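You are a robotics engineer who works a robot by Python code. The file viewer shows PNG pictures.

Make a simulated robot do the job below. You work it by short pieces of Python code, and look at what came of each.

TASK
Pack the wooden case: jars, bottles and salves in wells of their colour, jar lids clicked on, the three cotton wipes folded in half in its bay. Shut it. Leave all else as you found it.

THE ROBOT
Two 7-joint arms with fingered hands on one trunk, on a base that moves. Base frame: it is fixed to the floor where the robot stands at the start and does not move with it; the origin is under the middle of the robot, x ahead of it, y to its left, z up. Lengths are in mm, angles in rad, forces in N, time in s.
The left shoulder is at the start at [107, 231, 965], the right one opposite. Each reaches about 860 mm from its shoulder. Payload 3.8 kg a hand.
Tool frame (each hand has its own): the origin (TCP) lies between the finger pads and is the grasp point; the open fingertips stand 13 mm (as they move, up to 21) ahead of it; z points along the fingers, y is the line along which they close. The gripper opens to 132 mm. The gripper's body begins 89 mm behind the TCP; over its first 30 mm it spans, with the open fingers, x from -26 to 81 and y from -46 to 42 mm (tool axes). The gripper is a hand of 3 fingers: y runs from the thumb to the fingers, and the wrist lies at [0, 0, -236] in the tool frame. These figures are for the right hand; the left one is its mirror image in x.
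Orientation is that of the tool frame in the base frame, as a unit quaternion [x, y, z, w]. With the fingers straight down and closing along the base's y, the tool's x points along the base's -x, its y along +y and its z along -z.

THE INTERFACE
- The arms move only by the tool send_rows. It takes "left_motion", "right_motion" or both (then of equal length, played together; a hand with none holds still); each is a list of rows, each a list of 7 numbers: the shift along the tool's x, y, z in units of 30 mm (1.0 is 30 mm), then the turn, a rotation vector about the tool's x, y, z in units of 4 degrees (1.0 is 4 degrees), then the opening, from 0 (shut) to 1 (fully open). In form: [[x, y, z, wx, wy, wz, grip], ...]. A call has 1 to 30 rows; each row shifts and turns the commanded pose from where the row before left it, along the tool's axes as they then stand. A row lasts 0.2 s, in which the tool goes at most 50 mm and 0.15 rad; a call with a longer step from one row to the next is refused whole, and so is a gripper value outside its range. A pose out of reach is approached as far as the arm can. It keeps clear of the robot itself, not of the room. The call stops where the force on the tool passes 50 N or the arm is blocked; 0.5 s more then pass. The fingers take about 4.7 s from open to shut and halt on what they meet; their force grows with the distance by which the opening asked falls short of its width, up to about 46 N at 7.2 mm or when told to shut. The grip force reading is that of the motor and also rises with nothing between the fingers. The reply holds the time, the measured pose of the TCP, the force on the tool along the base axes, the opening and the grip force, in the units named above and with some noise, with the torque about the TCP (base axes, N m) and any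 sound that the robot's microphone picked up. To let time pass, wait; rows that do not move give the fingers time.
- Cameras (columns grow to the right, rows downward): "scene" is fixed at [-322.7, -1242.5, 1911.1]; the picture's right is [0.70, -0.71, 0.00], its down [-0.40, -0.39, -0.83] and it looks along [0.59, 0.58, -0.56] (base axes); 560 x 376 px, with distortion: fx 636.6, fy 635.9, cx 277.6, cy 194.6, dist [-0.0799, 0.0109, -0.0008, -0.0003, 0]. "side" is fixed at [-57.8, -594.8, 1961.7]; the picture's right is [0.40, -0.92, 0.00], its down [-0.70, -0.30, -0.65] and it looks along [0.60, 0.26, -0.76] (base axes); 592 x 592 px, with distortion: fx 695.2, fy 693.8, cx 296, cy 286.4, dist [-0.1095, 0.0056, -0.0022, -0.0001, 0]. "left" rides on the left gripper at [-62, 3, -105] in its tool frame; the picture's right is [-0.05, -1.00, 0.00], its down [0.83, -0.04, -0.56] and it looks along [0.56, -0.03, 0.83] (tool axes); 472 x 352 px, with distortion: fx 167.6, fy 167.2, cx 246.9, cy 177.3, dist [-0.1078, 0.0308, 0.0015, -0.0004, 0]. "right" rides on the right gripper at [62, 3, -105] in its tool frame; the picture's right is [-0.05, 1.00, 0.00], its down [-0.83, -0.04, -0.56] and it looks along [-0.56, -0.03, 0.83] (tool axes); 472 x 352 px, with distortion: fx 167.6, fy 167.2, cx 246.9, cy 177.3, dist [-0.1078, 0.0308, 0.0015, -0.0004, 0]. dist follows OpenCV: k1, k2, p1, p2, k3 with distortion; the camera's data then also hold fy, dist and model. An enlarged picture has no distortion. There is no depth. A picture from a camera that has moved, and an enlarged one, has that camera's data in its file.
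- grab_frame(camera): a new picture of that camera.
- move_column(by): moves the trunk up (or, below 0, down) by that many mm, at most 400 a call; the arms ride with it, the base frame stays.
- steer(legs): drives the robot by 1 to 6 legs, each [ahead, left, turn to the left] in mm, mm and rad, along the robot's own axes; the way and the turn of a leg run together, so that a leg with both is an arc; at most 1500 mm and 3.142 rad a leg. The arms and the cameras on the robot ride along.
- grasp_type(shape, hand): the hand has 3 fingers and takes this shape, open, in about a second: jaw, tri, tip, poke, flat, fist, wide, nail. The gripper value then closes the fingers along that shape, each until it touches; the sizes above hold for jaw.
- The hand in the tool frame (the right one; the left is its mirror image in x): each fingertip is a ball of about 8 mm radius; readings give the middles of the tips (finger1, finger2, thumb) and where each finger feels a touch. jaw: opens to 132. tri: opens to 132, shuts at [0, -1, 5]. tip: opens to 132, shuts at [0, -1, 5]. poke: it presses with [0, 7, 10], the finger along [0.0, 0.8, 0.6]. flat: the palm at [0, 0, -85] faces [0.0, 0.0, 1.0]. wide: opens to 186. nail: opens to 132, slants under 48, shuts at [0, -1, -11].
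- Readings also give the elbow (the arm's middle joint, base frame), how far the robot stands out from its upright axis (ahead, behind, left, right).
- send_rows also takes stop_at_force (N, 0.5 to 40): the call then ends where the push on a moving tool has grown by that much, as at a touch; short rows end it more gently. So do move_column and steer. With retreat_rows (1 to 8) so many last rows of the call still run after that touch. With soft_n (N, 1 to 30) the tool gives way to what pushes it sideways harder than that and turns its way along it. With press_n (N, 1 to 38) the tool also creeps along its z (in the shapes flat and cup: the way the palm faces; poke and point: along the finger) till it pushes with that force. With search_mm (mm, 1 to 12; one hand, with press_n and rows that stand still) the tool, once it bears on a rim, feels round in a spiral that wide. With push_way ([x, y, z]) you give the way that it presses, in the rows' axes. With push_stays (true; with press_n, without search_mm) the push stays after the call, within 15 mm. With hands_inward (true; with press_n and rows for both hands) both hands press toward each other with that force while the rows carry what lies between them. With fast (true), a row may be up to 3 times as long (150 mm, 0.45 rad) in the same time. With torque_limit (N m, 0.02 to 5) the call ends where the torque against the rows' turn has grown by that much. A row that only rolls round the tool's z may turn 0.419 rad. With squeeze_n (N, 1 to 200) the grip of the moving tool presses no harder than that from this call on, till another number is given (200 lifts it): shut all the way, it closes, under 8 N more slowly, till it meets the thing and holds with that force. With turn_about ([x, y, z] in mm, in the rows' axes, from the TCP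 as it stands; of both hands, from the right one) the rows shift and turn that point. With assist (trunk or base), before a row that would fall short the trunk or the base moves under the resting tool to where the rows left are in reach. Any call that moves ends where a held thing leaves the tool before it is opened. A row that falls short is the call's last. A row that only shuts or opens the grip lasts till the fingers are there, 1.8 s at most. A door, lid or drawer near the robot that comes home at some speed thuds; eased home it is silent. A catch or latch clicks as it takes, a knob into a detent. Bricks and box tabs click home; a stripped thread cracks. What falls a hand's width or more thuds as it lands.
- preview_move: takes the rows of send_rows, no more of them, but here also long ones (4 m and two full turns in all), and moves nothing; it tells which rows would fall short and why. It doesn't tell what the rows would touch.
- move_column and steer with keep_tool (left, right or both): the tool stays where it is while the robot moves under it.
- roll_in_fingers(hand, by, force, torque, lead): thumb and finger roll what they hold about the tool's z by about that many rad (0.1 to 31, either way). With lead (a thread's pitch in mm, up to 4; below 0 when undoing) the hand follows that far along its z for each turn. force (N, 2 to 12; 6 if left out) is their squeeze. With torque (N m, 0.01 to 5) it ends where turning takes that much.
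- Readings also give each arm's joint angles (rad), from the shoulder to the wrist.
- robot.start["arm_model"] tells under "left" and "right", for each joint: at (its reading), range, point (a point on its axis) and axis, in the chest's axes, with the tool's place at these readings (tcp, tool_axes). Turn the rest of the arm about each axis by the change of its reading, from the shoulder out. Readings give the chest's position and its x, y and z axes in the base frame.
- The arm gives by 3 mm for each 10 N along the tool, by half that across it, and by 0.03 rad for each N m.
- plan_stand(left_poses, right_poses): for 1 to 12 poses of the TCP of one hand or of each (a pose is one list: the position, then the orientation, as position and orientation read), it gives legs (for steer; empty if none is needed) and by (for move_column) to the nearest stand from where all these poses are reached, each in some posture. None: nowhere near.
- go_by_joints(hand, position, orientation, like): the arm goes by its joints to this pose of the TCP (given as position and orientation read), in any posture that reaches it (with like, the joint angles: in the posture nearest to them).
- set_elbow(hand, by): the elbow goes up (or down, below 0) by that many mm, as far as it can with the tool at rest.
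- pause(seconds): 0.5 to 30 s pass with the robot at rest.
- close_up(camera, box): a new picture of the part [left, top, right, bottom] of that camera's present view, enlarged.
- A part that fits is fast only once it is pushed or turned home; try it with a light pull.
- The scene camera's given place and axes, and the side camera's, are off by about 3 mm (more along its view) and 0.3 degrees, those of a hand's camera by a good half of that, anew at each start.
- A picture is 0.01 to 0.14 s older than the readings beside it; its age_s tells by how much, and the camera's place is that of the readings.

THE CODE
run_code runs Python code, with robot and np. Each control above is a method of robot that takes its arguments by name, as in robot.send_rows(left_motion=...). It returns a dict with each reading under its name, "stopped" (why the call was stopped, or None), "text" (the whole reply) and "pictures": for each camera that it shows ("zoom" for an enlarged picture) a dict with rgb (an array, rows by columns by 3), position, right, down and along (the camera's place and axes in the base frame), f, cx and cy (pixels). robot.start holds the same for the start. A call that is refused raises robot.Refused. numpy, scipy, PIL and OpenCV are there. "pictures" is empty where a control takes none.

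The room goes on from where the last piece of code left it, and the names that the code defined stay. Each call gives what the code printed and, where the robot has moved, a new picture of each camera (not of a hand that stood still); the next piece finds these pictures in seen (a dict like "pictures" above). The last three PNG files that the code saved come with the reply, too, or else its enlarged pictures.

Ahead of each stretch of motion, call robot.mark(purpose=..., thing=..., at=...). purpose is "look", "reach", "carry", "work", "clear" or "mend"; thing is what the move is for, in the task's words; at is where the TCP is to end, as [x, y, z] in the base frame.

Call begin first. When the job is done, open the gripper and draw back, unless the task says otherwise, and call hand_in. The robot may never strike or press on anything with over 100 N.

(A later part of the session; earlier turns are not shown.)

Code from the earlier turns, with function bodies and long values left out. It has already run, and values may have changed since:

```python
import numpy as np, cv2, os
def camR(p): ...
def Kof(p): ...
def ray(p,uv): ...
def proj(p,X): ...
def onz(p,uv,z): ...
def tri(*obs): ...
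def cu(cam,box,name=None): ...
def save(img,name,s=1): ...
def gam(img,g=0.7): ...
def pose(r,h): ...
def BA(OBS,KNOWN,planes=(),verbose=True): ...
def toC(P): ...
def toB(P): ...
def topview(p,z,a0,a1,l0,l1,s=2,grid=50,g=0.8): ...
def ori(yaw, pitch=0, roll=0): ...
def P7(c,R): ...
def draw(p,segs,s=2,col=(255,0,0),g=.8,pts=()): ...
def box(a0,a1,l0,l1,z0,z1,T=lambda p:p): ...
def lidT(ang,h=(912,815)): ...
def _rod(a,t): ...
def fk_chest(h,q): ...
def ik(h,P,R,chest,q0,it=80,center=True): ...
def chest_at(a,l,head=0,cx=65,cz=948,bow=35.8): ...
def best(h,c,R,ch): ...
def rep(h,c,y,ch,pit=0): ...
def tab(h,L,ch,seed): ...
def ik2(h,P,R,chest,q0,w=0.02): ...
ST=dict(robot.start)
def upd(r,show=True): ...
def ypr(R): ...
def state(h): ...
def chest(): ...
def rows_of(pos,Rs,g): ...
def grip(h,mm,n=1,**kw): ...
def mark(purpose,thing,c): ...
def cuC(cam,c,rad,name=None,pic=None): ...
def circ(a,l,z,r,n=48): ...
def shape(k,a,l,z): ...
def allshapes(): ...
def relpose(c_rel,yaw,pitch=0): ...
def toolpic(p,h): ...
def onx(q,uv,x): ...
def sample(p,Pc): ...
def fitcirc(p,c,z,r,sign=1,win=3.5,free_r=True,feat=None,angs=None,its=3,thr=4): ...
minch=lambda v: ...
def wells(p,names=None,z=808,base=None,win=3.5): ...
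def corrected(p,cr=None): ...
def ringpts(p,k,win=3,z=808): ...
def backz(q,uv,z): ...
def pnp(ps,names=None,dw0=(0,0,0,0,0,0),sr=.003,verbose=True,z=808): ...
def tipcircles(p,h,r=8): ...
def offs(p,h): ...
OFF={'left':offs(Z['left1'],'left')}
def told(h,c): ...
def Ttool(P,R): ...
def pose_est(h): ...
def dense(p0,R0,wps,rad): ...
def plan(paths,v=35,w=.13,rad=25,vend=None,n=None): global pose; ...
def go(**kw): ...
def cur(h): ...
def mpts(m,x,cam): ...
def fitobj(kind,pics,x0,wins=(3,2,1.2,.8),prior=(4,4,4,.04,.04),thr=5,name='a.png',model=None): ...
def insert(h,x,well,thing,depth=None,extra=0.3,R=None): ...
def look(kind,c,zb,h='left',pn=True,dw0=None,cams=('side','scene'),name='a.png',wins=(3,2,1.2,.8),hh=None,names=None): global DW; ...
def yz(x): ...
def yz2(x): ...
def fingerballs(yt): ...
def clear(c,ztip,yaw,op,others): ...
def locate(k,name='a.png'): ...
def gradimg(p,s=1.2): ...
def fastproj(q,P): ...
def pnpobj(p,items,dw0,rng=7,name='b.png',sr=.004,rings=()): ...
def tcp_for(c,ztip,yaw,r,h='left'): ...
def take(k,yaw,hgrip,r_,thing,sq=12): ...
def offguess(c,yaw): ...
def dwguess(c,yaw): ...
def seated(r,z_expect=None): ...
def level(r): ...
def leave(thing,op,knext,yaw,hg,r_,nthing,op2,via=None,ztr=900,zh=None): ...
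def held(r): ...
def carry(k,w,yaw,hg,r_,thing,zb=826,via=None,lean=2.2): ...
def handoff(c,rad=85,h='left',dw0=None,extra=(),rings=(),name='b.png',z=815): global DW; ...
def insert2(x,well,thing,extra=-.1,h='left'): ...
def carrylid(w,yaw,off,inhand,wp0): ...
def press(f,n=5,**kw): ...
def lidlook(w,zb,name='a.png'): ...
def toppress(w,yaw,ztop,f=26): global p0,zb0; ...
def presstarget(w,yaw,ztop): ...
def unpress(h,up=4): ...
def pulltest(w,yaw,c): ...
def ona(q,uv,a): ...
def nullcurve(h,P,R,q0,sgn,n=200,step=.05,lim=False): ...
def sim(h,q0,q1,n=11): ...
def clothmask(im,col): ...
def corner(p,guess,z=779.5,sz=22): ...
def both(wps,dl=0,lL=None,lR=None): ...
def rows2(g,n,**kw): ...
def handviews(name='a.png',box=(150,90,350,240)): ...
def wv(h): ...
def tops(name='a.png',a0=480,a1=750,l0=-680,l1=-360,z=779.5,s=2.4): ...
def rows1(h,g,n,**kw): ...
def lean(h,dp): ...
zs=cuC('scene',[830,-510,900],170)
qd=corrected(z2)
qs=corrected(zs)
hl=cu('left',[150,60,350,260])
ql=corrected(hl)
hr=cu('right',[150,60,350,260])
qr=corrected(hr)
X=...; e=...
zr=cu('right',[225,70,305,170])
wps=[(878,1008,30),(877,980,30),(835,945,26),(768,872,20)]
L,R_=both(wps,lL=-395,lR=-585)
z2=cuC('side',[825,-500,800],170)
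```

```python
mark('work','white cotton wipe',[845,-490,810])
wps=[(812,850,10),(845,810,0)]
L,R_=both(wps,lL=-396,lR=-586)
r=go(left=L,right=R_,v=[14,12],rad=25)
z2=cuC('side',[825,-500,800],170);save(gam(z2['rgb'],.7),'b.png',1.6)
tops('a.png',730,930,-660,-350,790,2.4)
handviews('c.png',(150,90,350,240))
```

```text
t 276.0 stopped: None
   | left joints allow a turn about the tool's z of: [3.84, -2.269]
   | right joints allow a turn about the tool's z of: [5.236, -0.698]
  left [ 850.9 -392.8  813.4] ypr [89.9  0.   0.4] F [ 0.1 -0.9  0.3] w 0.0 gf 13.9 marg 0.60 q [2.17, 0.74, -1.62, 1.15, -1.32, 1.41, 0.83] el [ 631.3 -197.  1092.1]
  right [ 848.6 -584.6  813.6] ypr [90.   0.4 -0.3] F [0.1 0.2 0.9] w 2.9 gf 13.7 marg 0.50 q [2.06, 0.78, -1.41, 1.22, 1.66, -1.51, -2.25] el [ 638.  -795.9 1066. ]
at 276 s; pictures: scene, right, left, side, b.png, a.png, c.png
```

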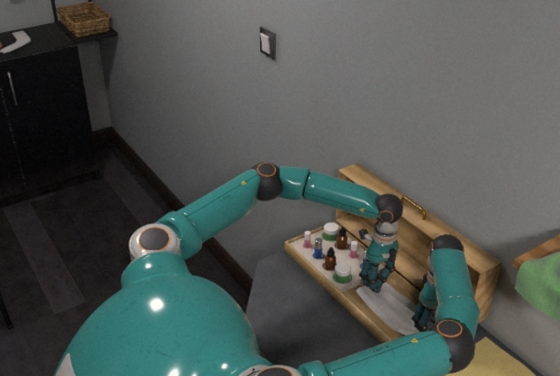

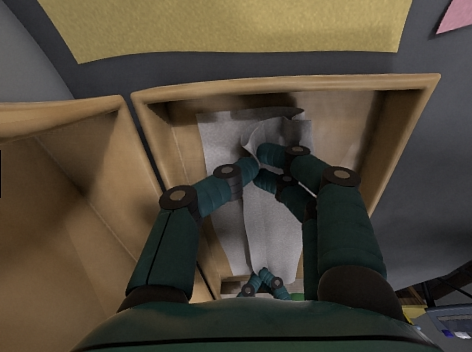

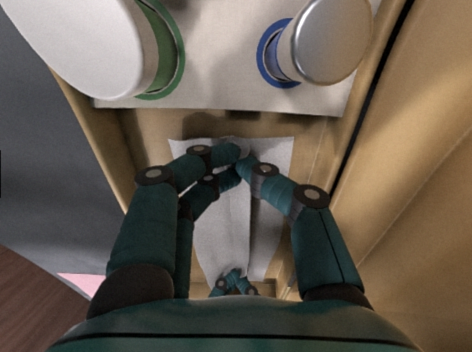

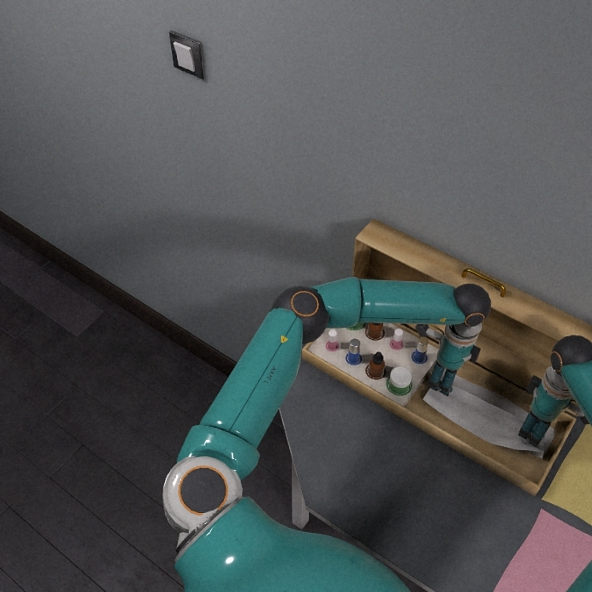

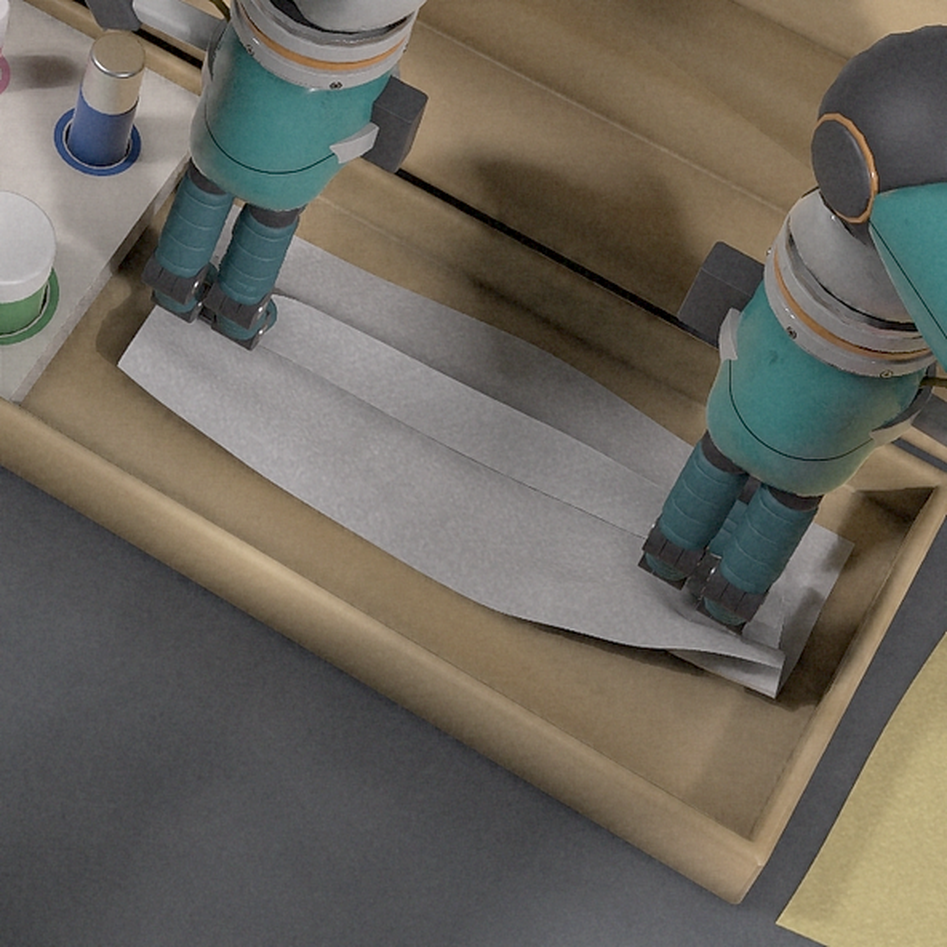

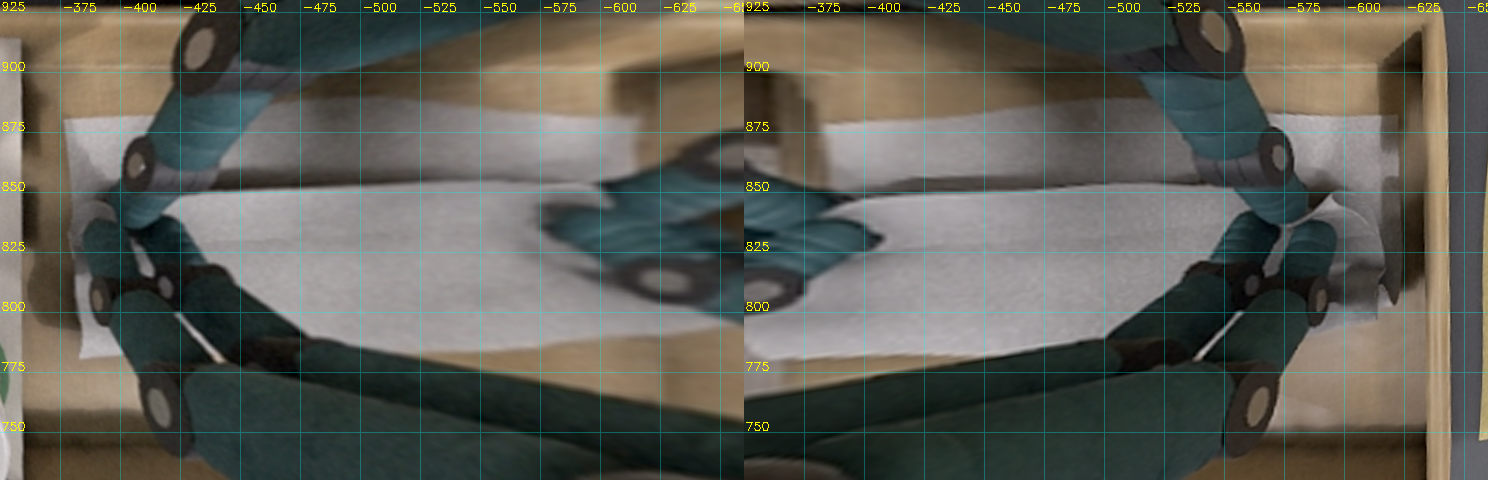

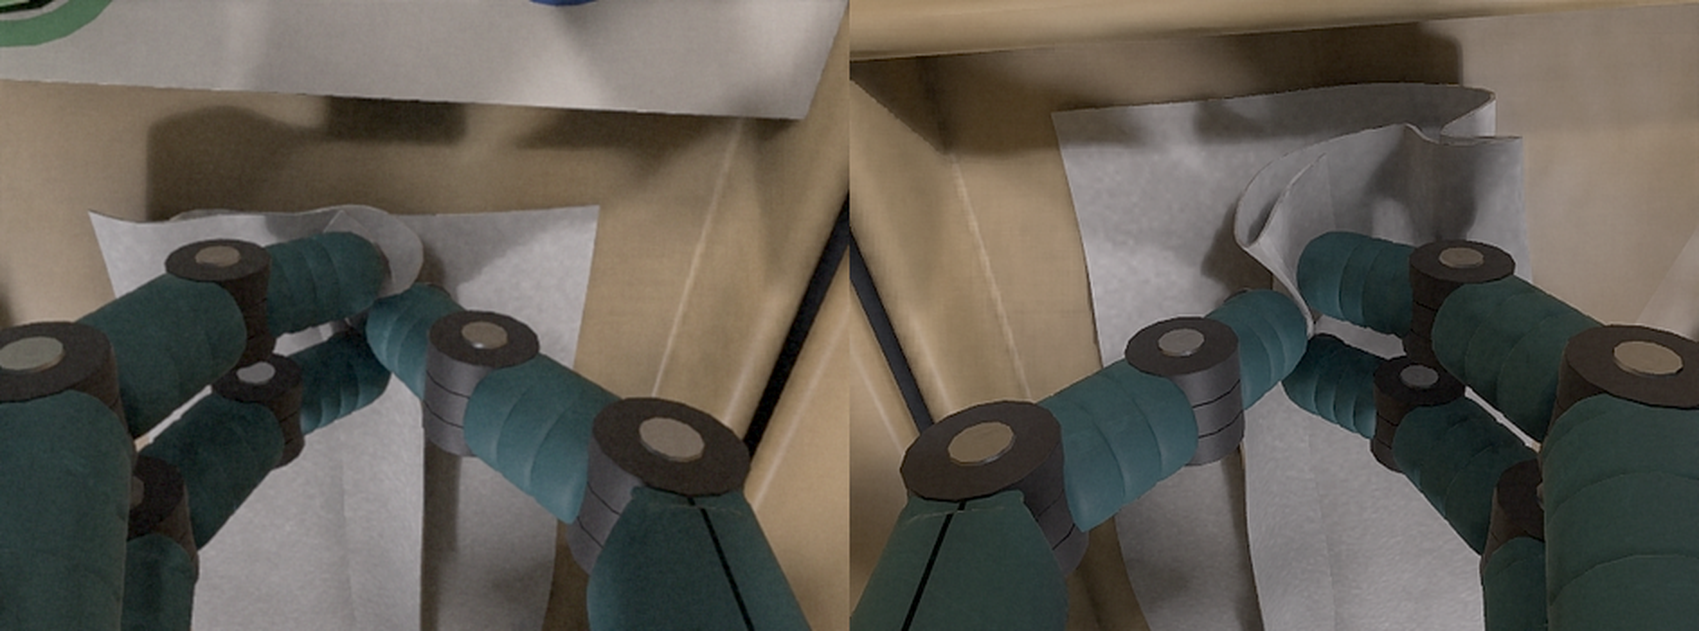

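```python
mark('clear','white cotton wipe',[845,-490,810])
r=grip(['left','right'],40,1)
z2=cuC('side',[825,-500,800],170);save(gam(z2['rgb'],.7),'b.png',1.6)
tops('a.png',730,930,-660,-350,790,2.4)
handviews('c.png',(150,90,350,240))
```

```text
t 276.9 stopped: None
   | left joints allow a turn about the tool's z of: [3.84, -2.269]
   | right joints allow a turn about the tool's z of: [5.236, -0.698]
  left [ 851.  -392.5  813.7] ypr [89.9  0.   0.6] F [-0.1 -0.6  0.3] w 39.4 gf 0.1 marg 0.60 q [2.17, 0.74, -1.62, 1.15, -1.32, 1.41, 0.83] el [ 631.1 -196.1 1092.9]
  right [ 848.5 -584.7  813.3] ypr [90.   0.4 -0.4] F [-0.  -0.3  0.4] w 41.0 gf 0.1 marg 0.50 q [2.05, 0.78, -1.41, 1.22, 1.66, -1.51, -2.25] el [ 638.  -795.9 1066. ]
at 277 s; pictures: scene, right, left, side, b.png, a.png, c.png
```

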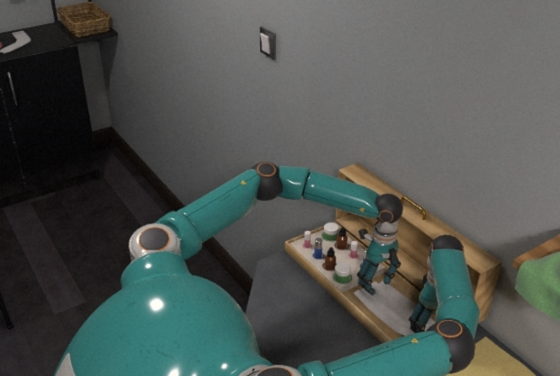

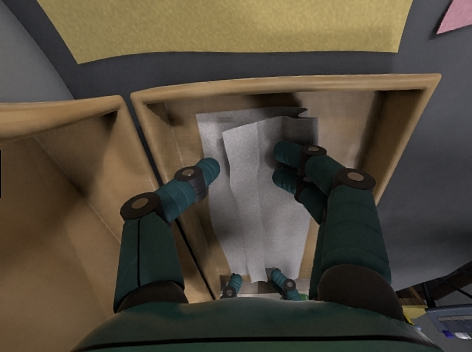

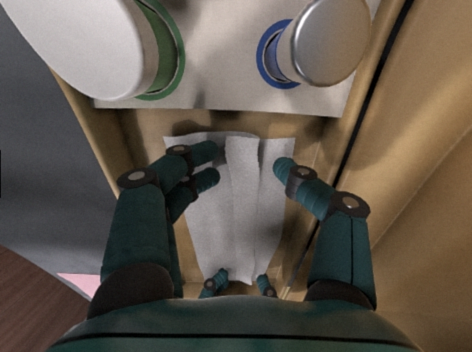

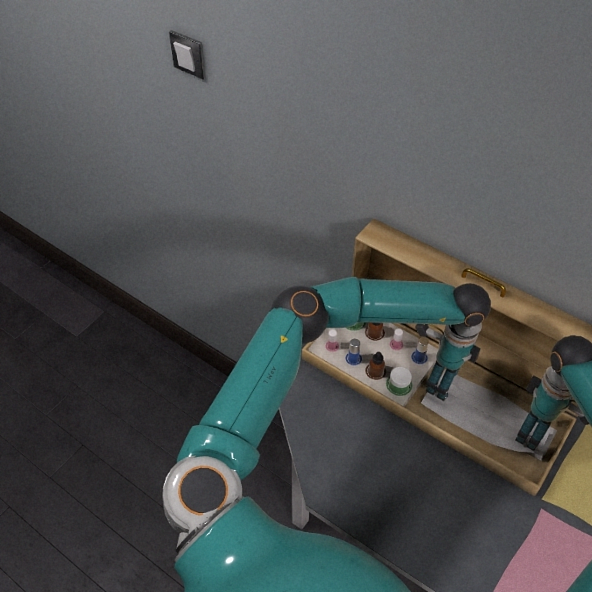

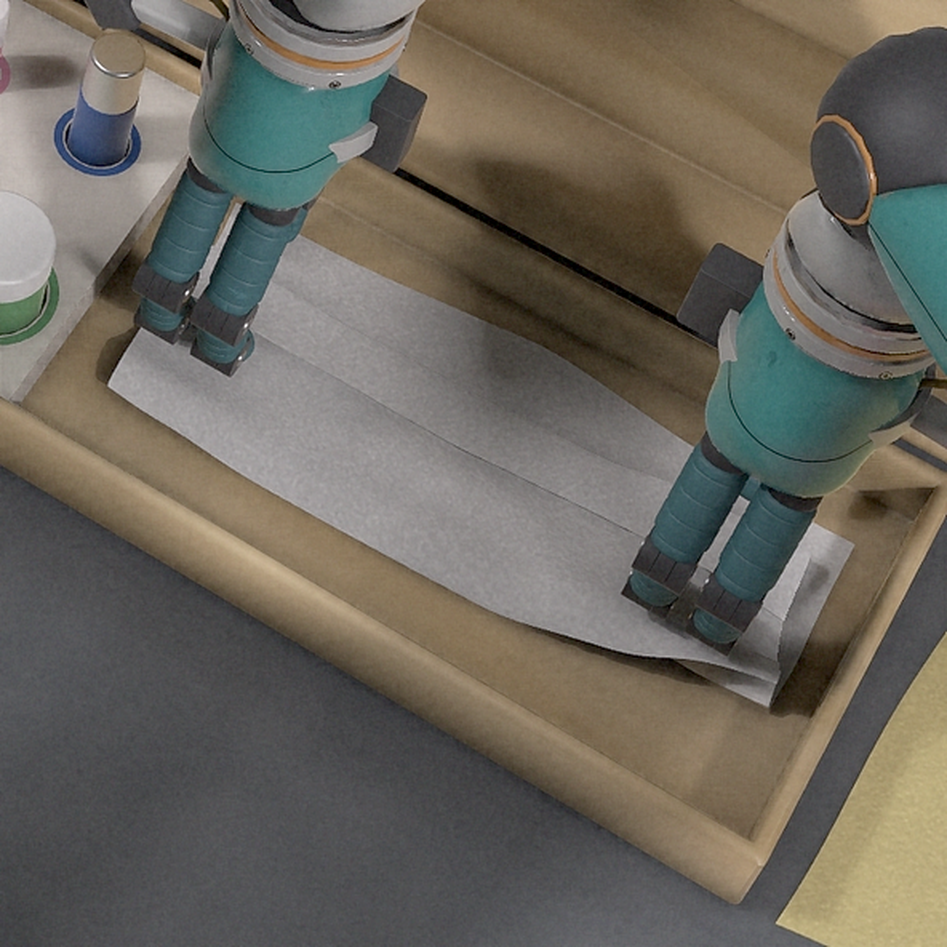

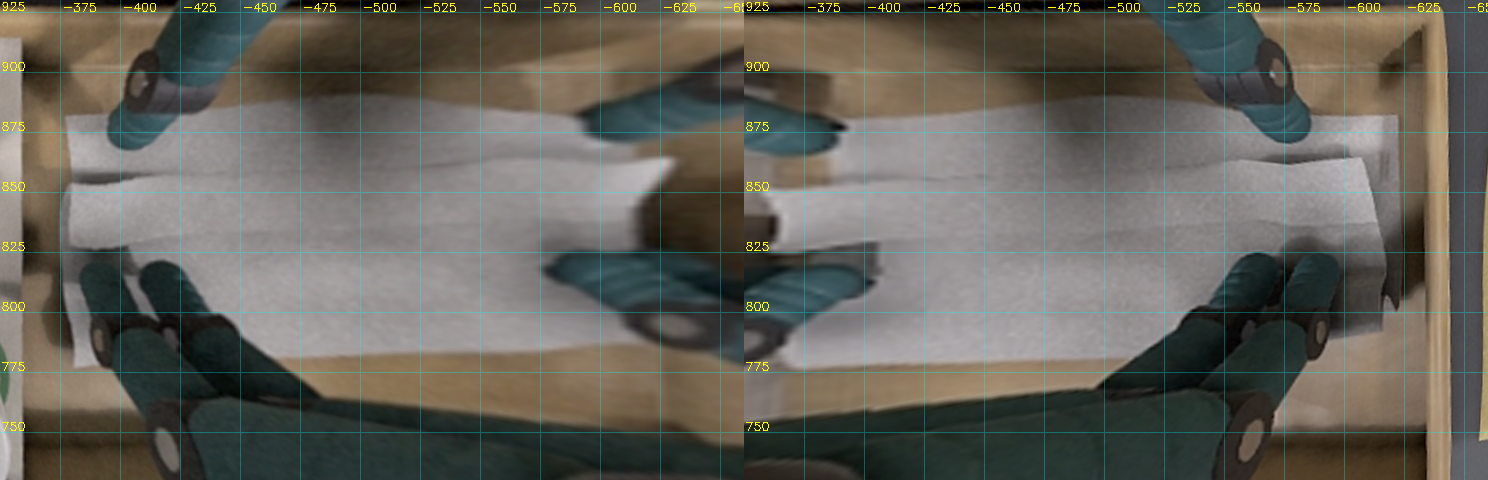

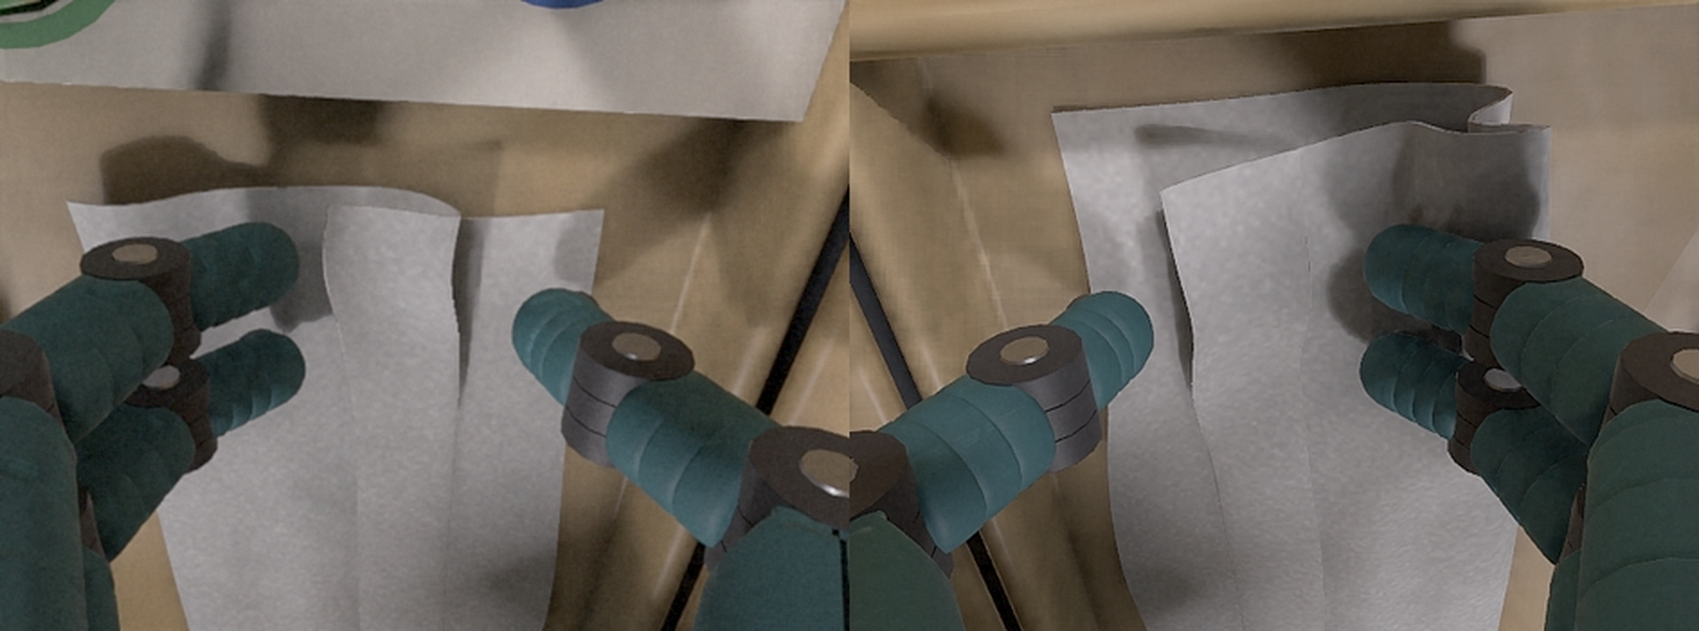

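```python
zl=cu('left',[195,255,290,310]);zr=cu('right',[215,255,310,310])
save(gam(zl['rgb'],.55),'a.png',2.2);save(gam(zr['rgb'],.55),'b.png',2.2)
zs=cuC('scene',[835,-400,800],60);save(gam(zs['rgb'],.6),'c.png',2)
print(ST['left_fingertips'],ST['right_fingertips'])
```

```text
[[-12.4, 28.4, 4.8], [12.1, 28.2, 4.9], [-0.6, -29.4, 4.9]] [[12.5, 27.9, 4.8], [-11.7, 28.3, 5.3], [0.5, -28.7, 4.3]]
at 277 s; pictures: a.png, b.png, c.png
```

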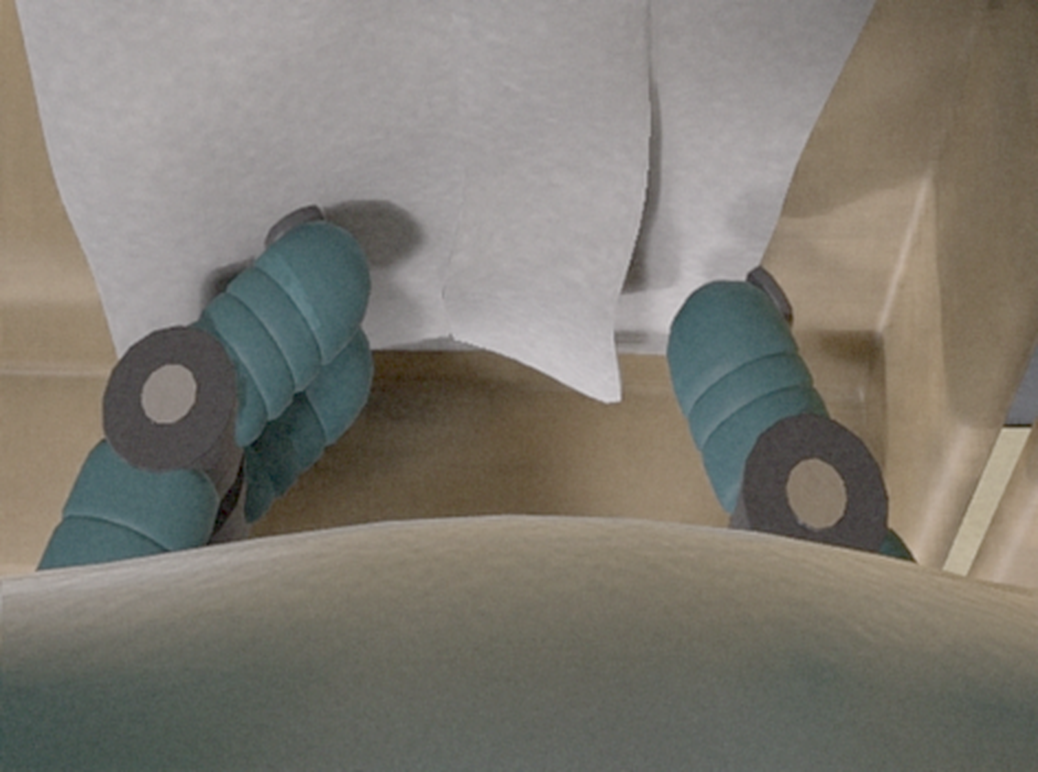

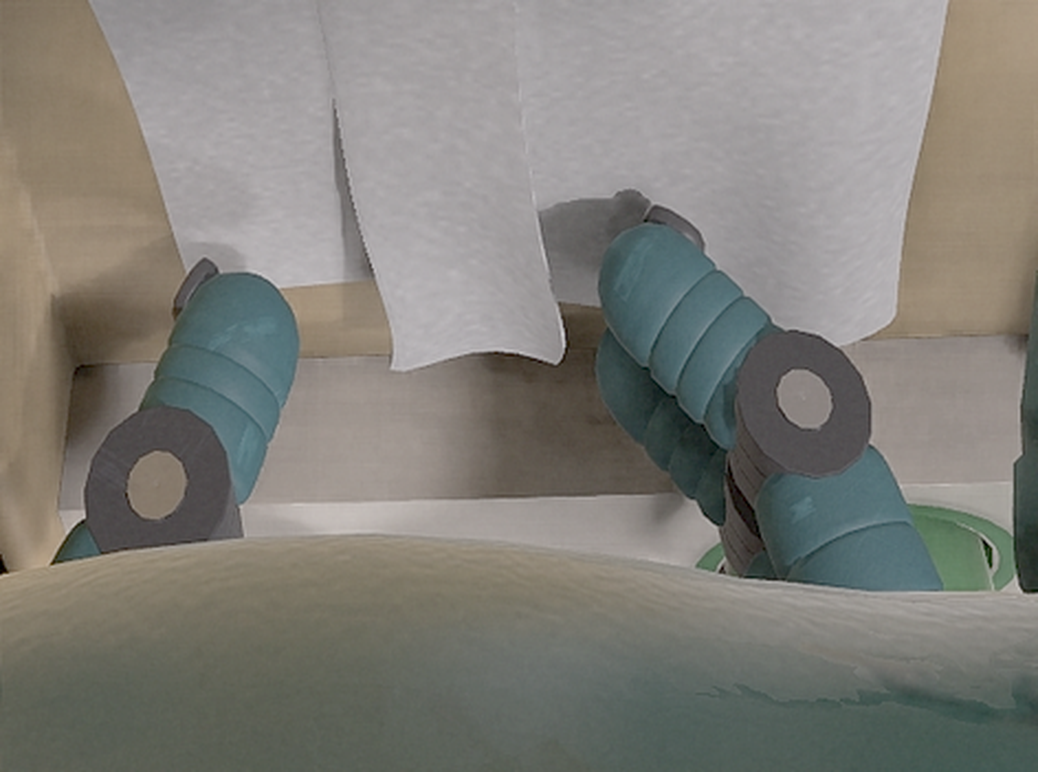

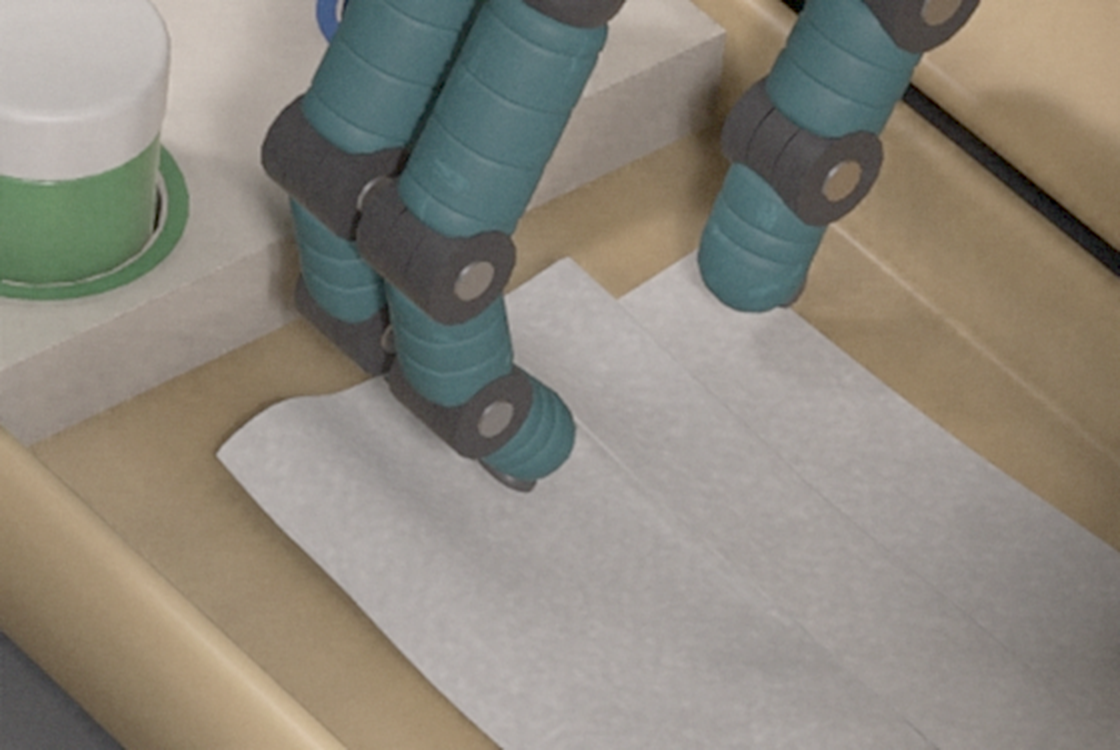

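```python
mark('work','white cotton wipe',[838,-492,805])
r=go(left=[(told('left',[834,-398,810]),ori(90,4))],right=[(told('right',[841,-584,810]),ori(90,4))],gl=28,gr=28,v=10,tail=1,show=False)
for h in('left','right'):
    p=cur(h);r=go(**{h:[(p+[0,0,-10],None)]},v=1.2,n=10,stop_at_force=1.0,show=h)
zl=cu('left',[195,255,290,310]);zr=cu('right',[215,255,310,310])
save(np.hstack([gam(zl['rgb'],.55),gam(zr['rgb'],.55)]),'a.png',1.8)
handviews('c.png',(170,110,320,220))
```

```text
t 278.5 stopped: stopped in row 1 (right hand): the held thing left the tool; the commanded pose is now the measured one
   | left joints allow a turn about the tool's z of: [3.84, -2.094]
   | stopped in row 1 (right hand): the held thing left the tool; the commanded pose is now the measured one
  left [ 840.  -394.6  814.1] ypr [90.   3.9  0.1] F [ 0.1  0.  -0.1] w 28.6 gf 0.2 marg 0.67 q [2.18, 0.81, -1.63, 1.32, -1.38, 1.34, 0.94] el [ 625.8 -177.8 1101. ]
t 280.4 stopped: stopped in row 7 (right hand): the force on the tool changed by as much as was asked; the commanded pose now lies on the row's line, as far along as the tool got
   | right joints allow a turn about the tool's z of: [5.236, -0.698]
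   | stopped in row 7 (right hand): the force on the tool changed by as much as was asked; the commanded pose now lies on the row's line, as far along as the tool got
  right [ 844.1 -581.6  808.4] ypr [90.2  3.8 -0.1] F [-0.1 -0.4  0.7] w 27.5 gf 0.1 marg 0.56 q [2.04, 0.82, -1.42, 1.33, 1.61, -1.45, -2.17] el [ 634.5 -808.  1065.9]
at 280 s; pictures: scene, right, left, side, a.png, c.png
```

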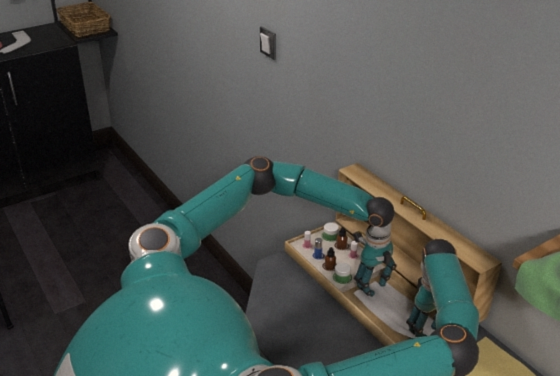

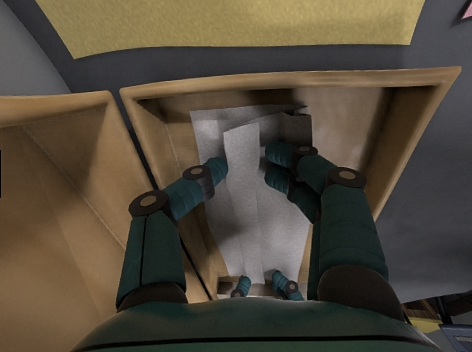

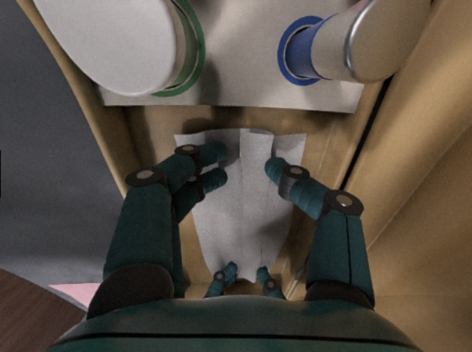

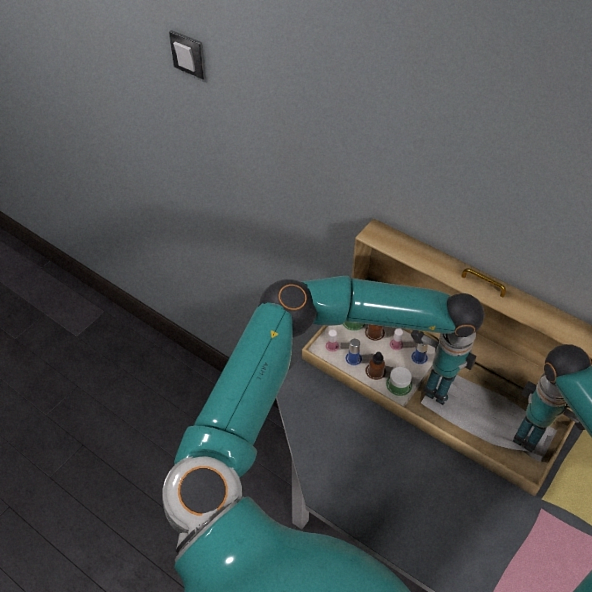

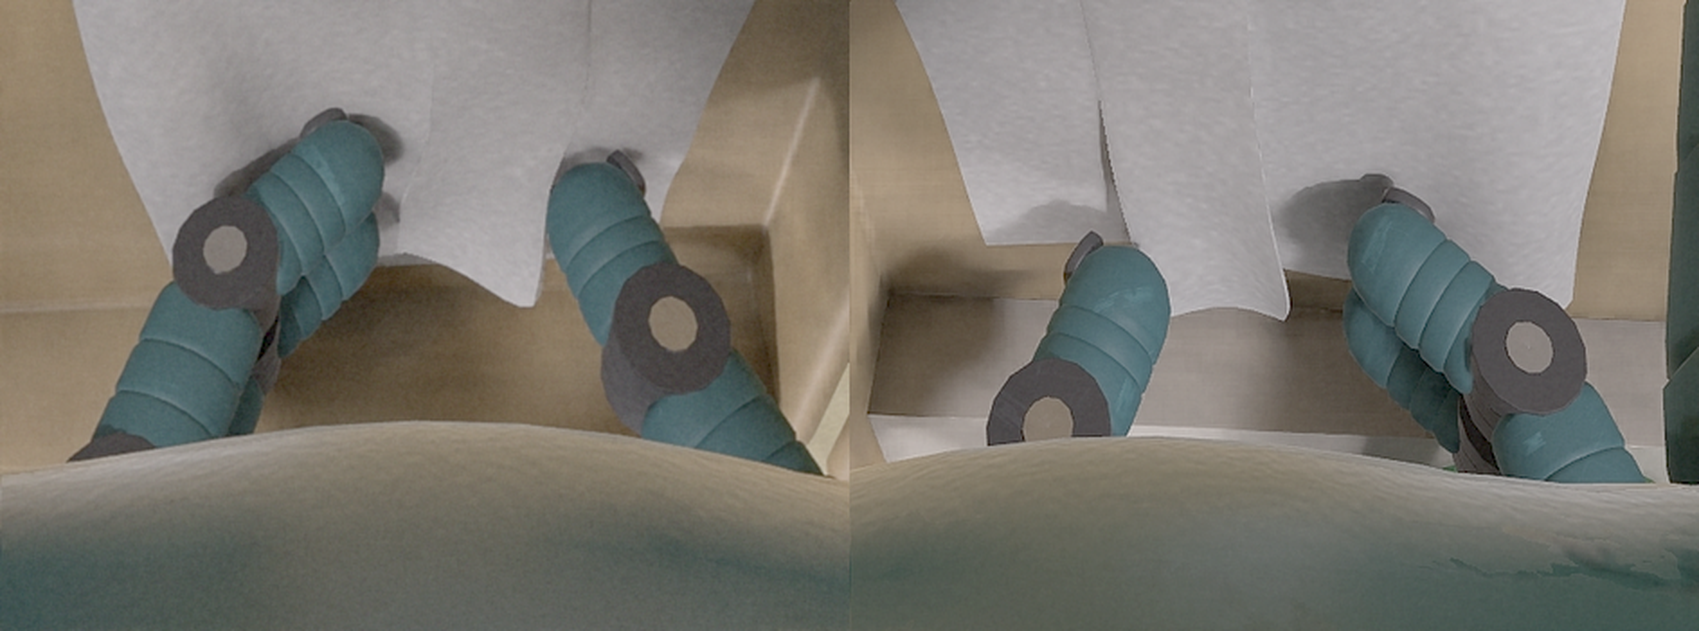

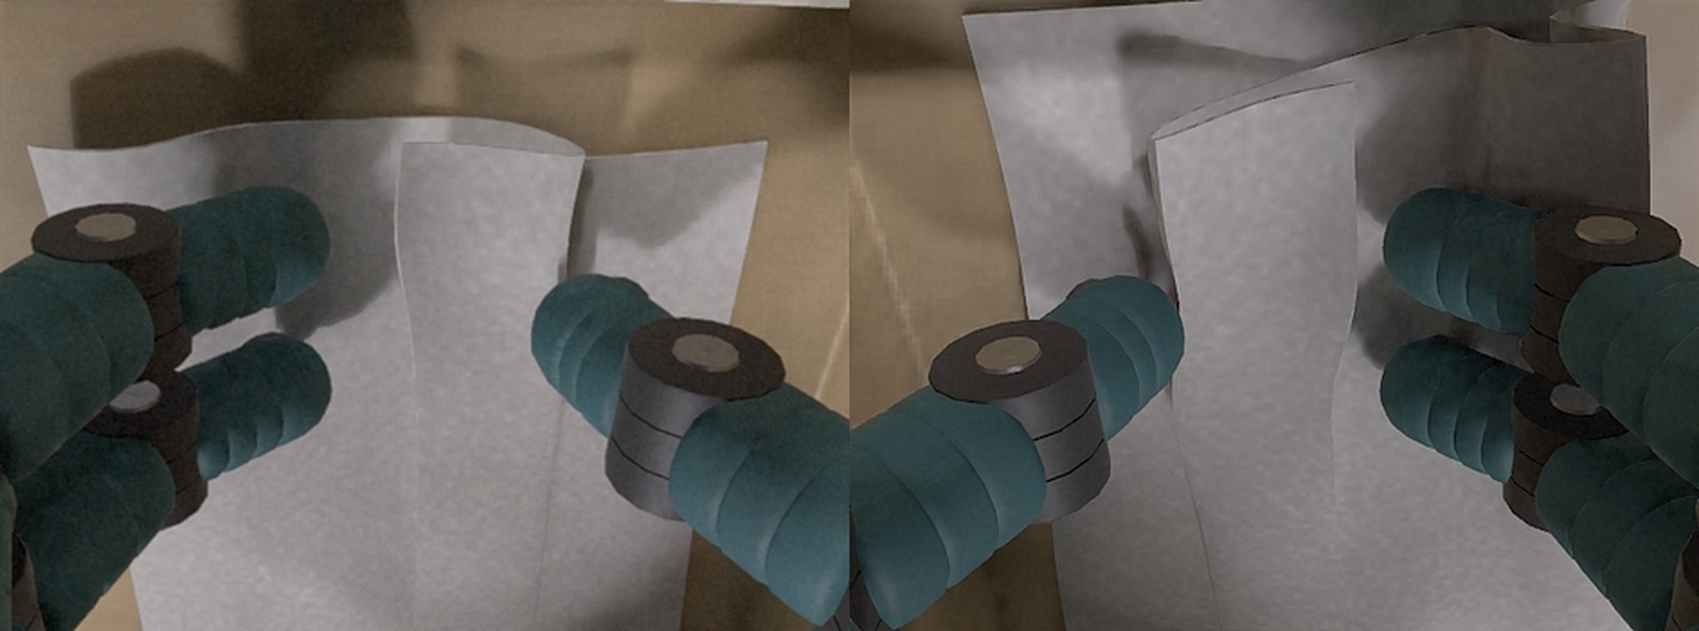

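```python
p=cur('left');r=go(left=[(p+[0,0,-10],None)],v=1.2,n=10,stop_at_force=1.0)
zl=cu('left',[195,255,290,310]);zr=cu('right',[215,255,310,310])
save(np.hstack([gam(zl['rgb'],.55),gam(zr['rgb'],.55)]),'a.png',1.8)
handviews('c.png',(170,110,320,220))
```

```text
t 282.4 stopped: stopped in row 8 (left hand): the force on the tool changed by as much as was asked; the commanded pose now lies on the row's line, as far along as the tool got
   | left joints allow a turn about the tool's z of: [3.84, -2.094]
   | stopped in row 8 (left hand): the force on the tool changed by as much as was asked; the commanded pose now lies on the row's line, as far along as the tool got
  left [ 839.7 -394.9  808.8] ypr [90.   3.9  0.1] F [ 0.  -0.2  0.2] w 28.7 gf 0.0 marg 0.68 q [2.17, 0.8, -1.63, 1.32, -1.38, 1.33, 0.94] el [ 625.9 -177.7 1098. ]
at 282 s; pictures: scene, left, side, a.png, c.png
```

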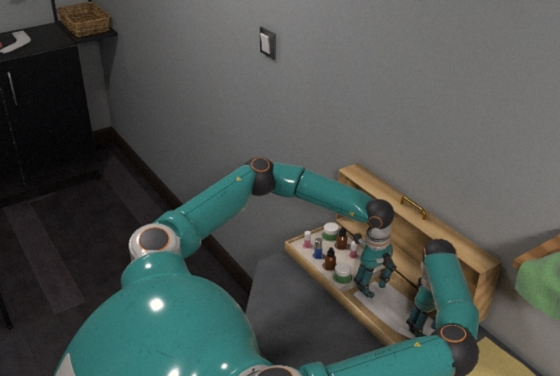

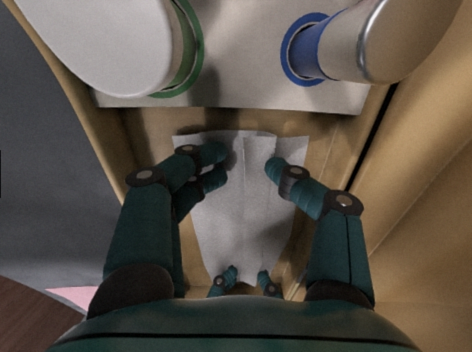

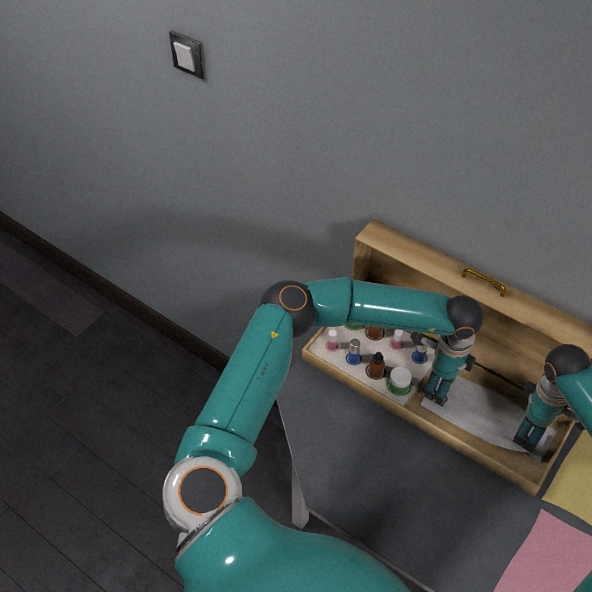

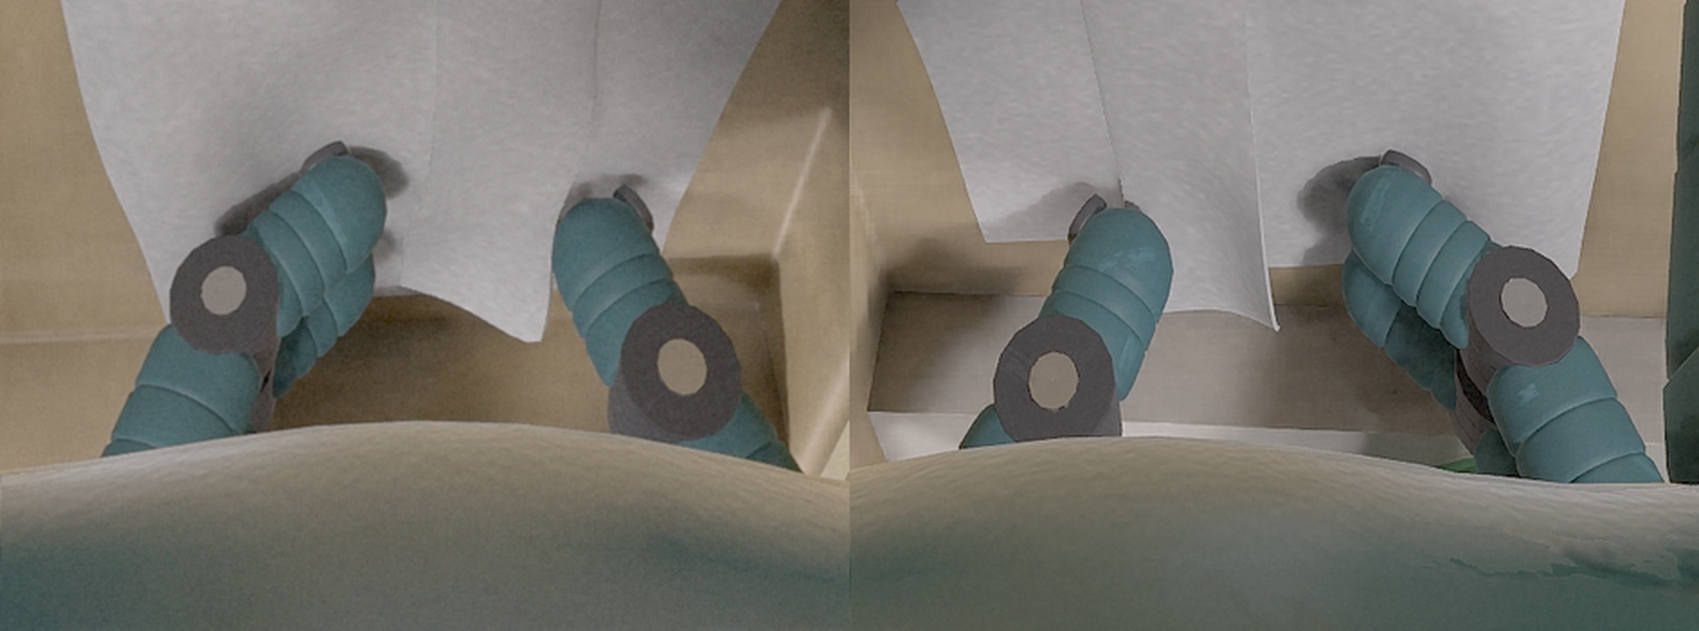

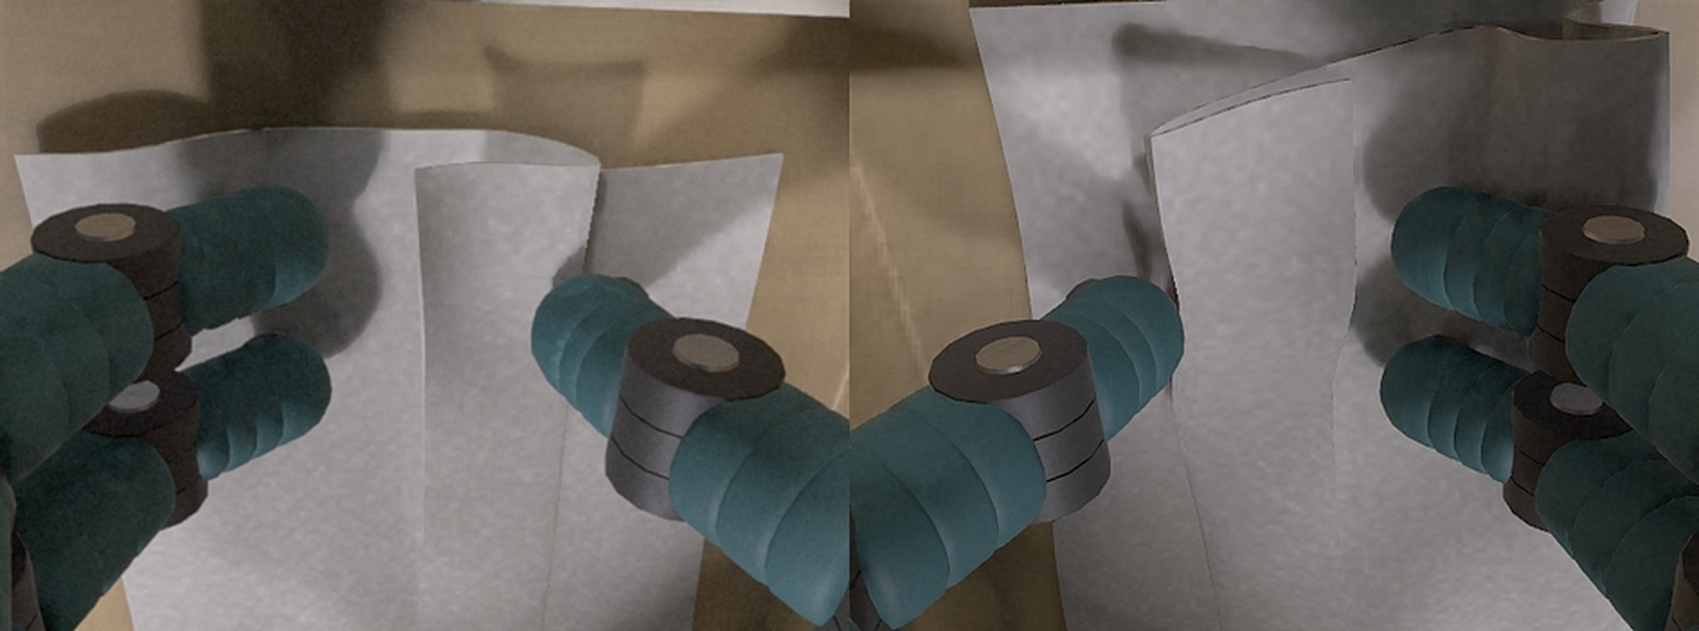

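```python
a_=cu('left',[170,110,320,220]);a_['cam']='left';a_['dw']=np.r_[OFF['left'],0,0,0]
b_=cu('right',[215,255,310,310]);b_['cam']='right';b_['dw']=np.r_[OFF['right'],0,0,0]
qa,qb=corrected(a_),corrected(b_)
for nm,u,v in [('hem corner',(415,170),(1276-849.6,330)),('bottom corner',(784,153),(986-849.6,241)),('fold corner',(15,155),(1575-849.6,275))]:
    X,e=tri((qa,np.array(u)/1.8),(qb,np.array(v)/1.8));print(nm,toC(X),e.round(1))
zs=cuC('scene',[835,-395,800],45);save(gam(zs['rgb'],.6),'c.png',2)
zr=cu('right',[232,262,292,302]);save(gam(zr['rgb'],.55),'b.png',2.2)
```

```text
hem corner [ 828.8 -376.8  799.8] [1.4 1.4]
bottom corner [ 881.  -376.9  788.5] [1.6 1.6]
fold corner [ 777.  -380.   789.7] [1.1 1.1]
at 282 s; pictures: c.png, b.png
```

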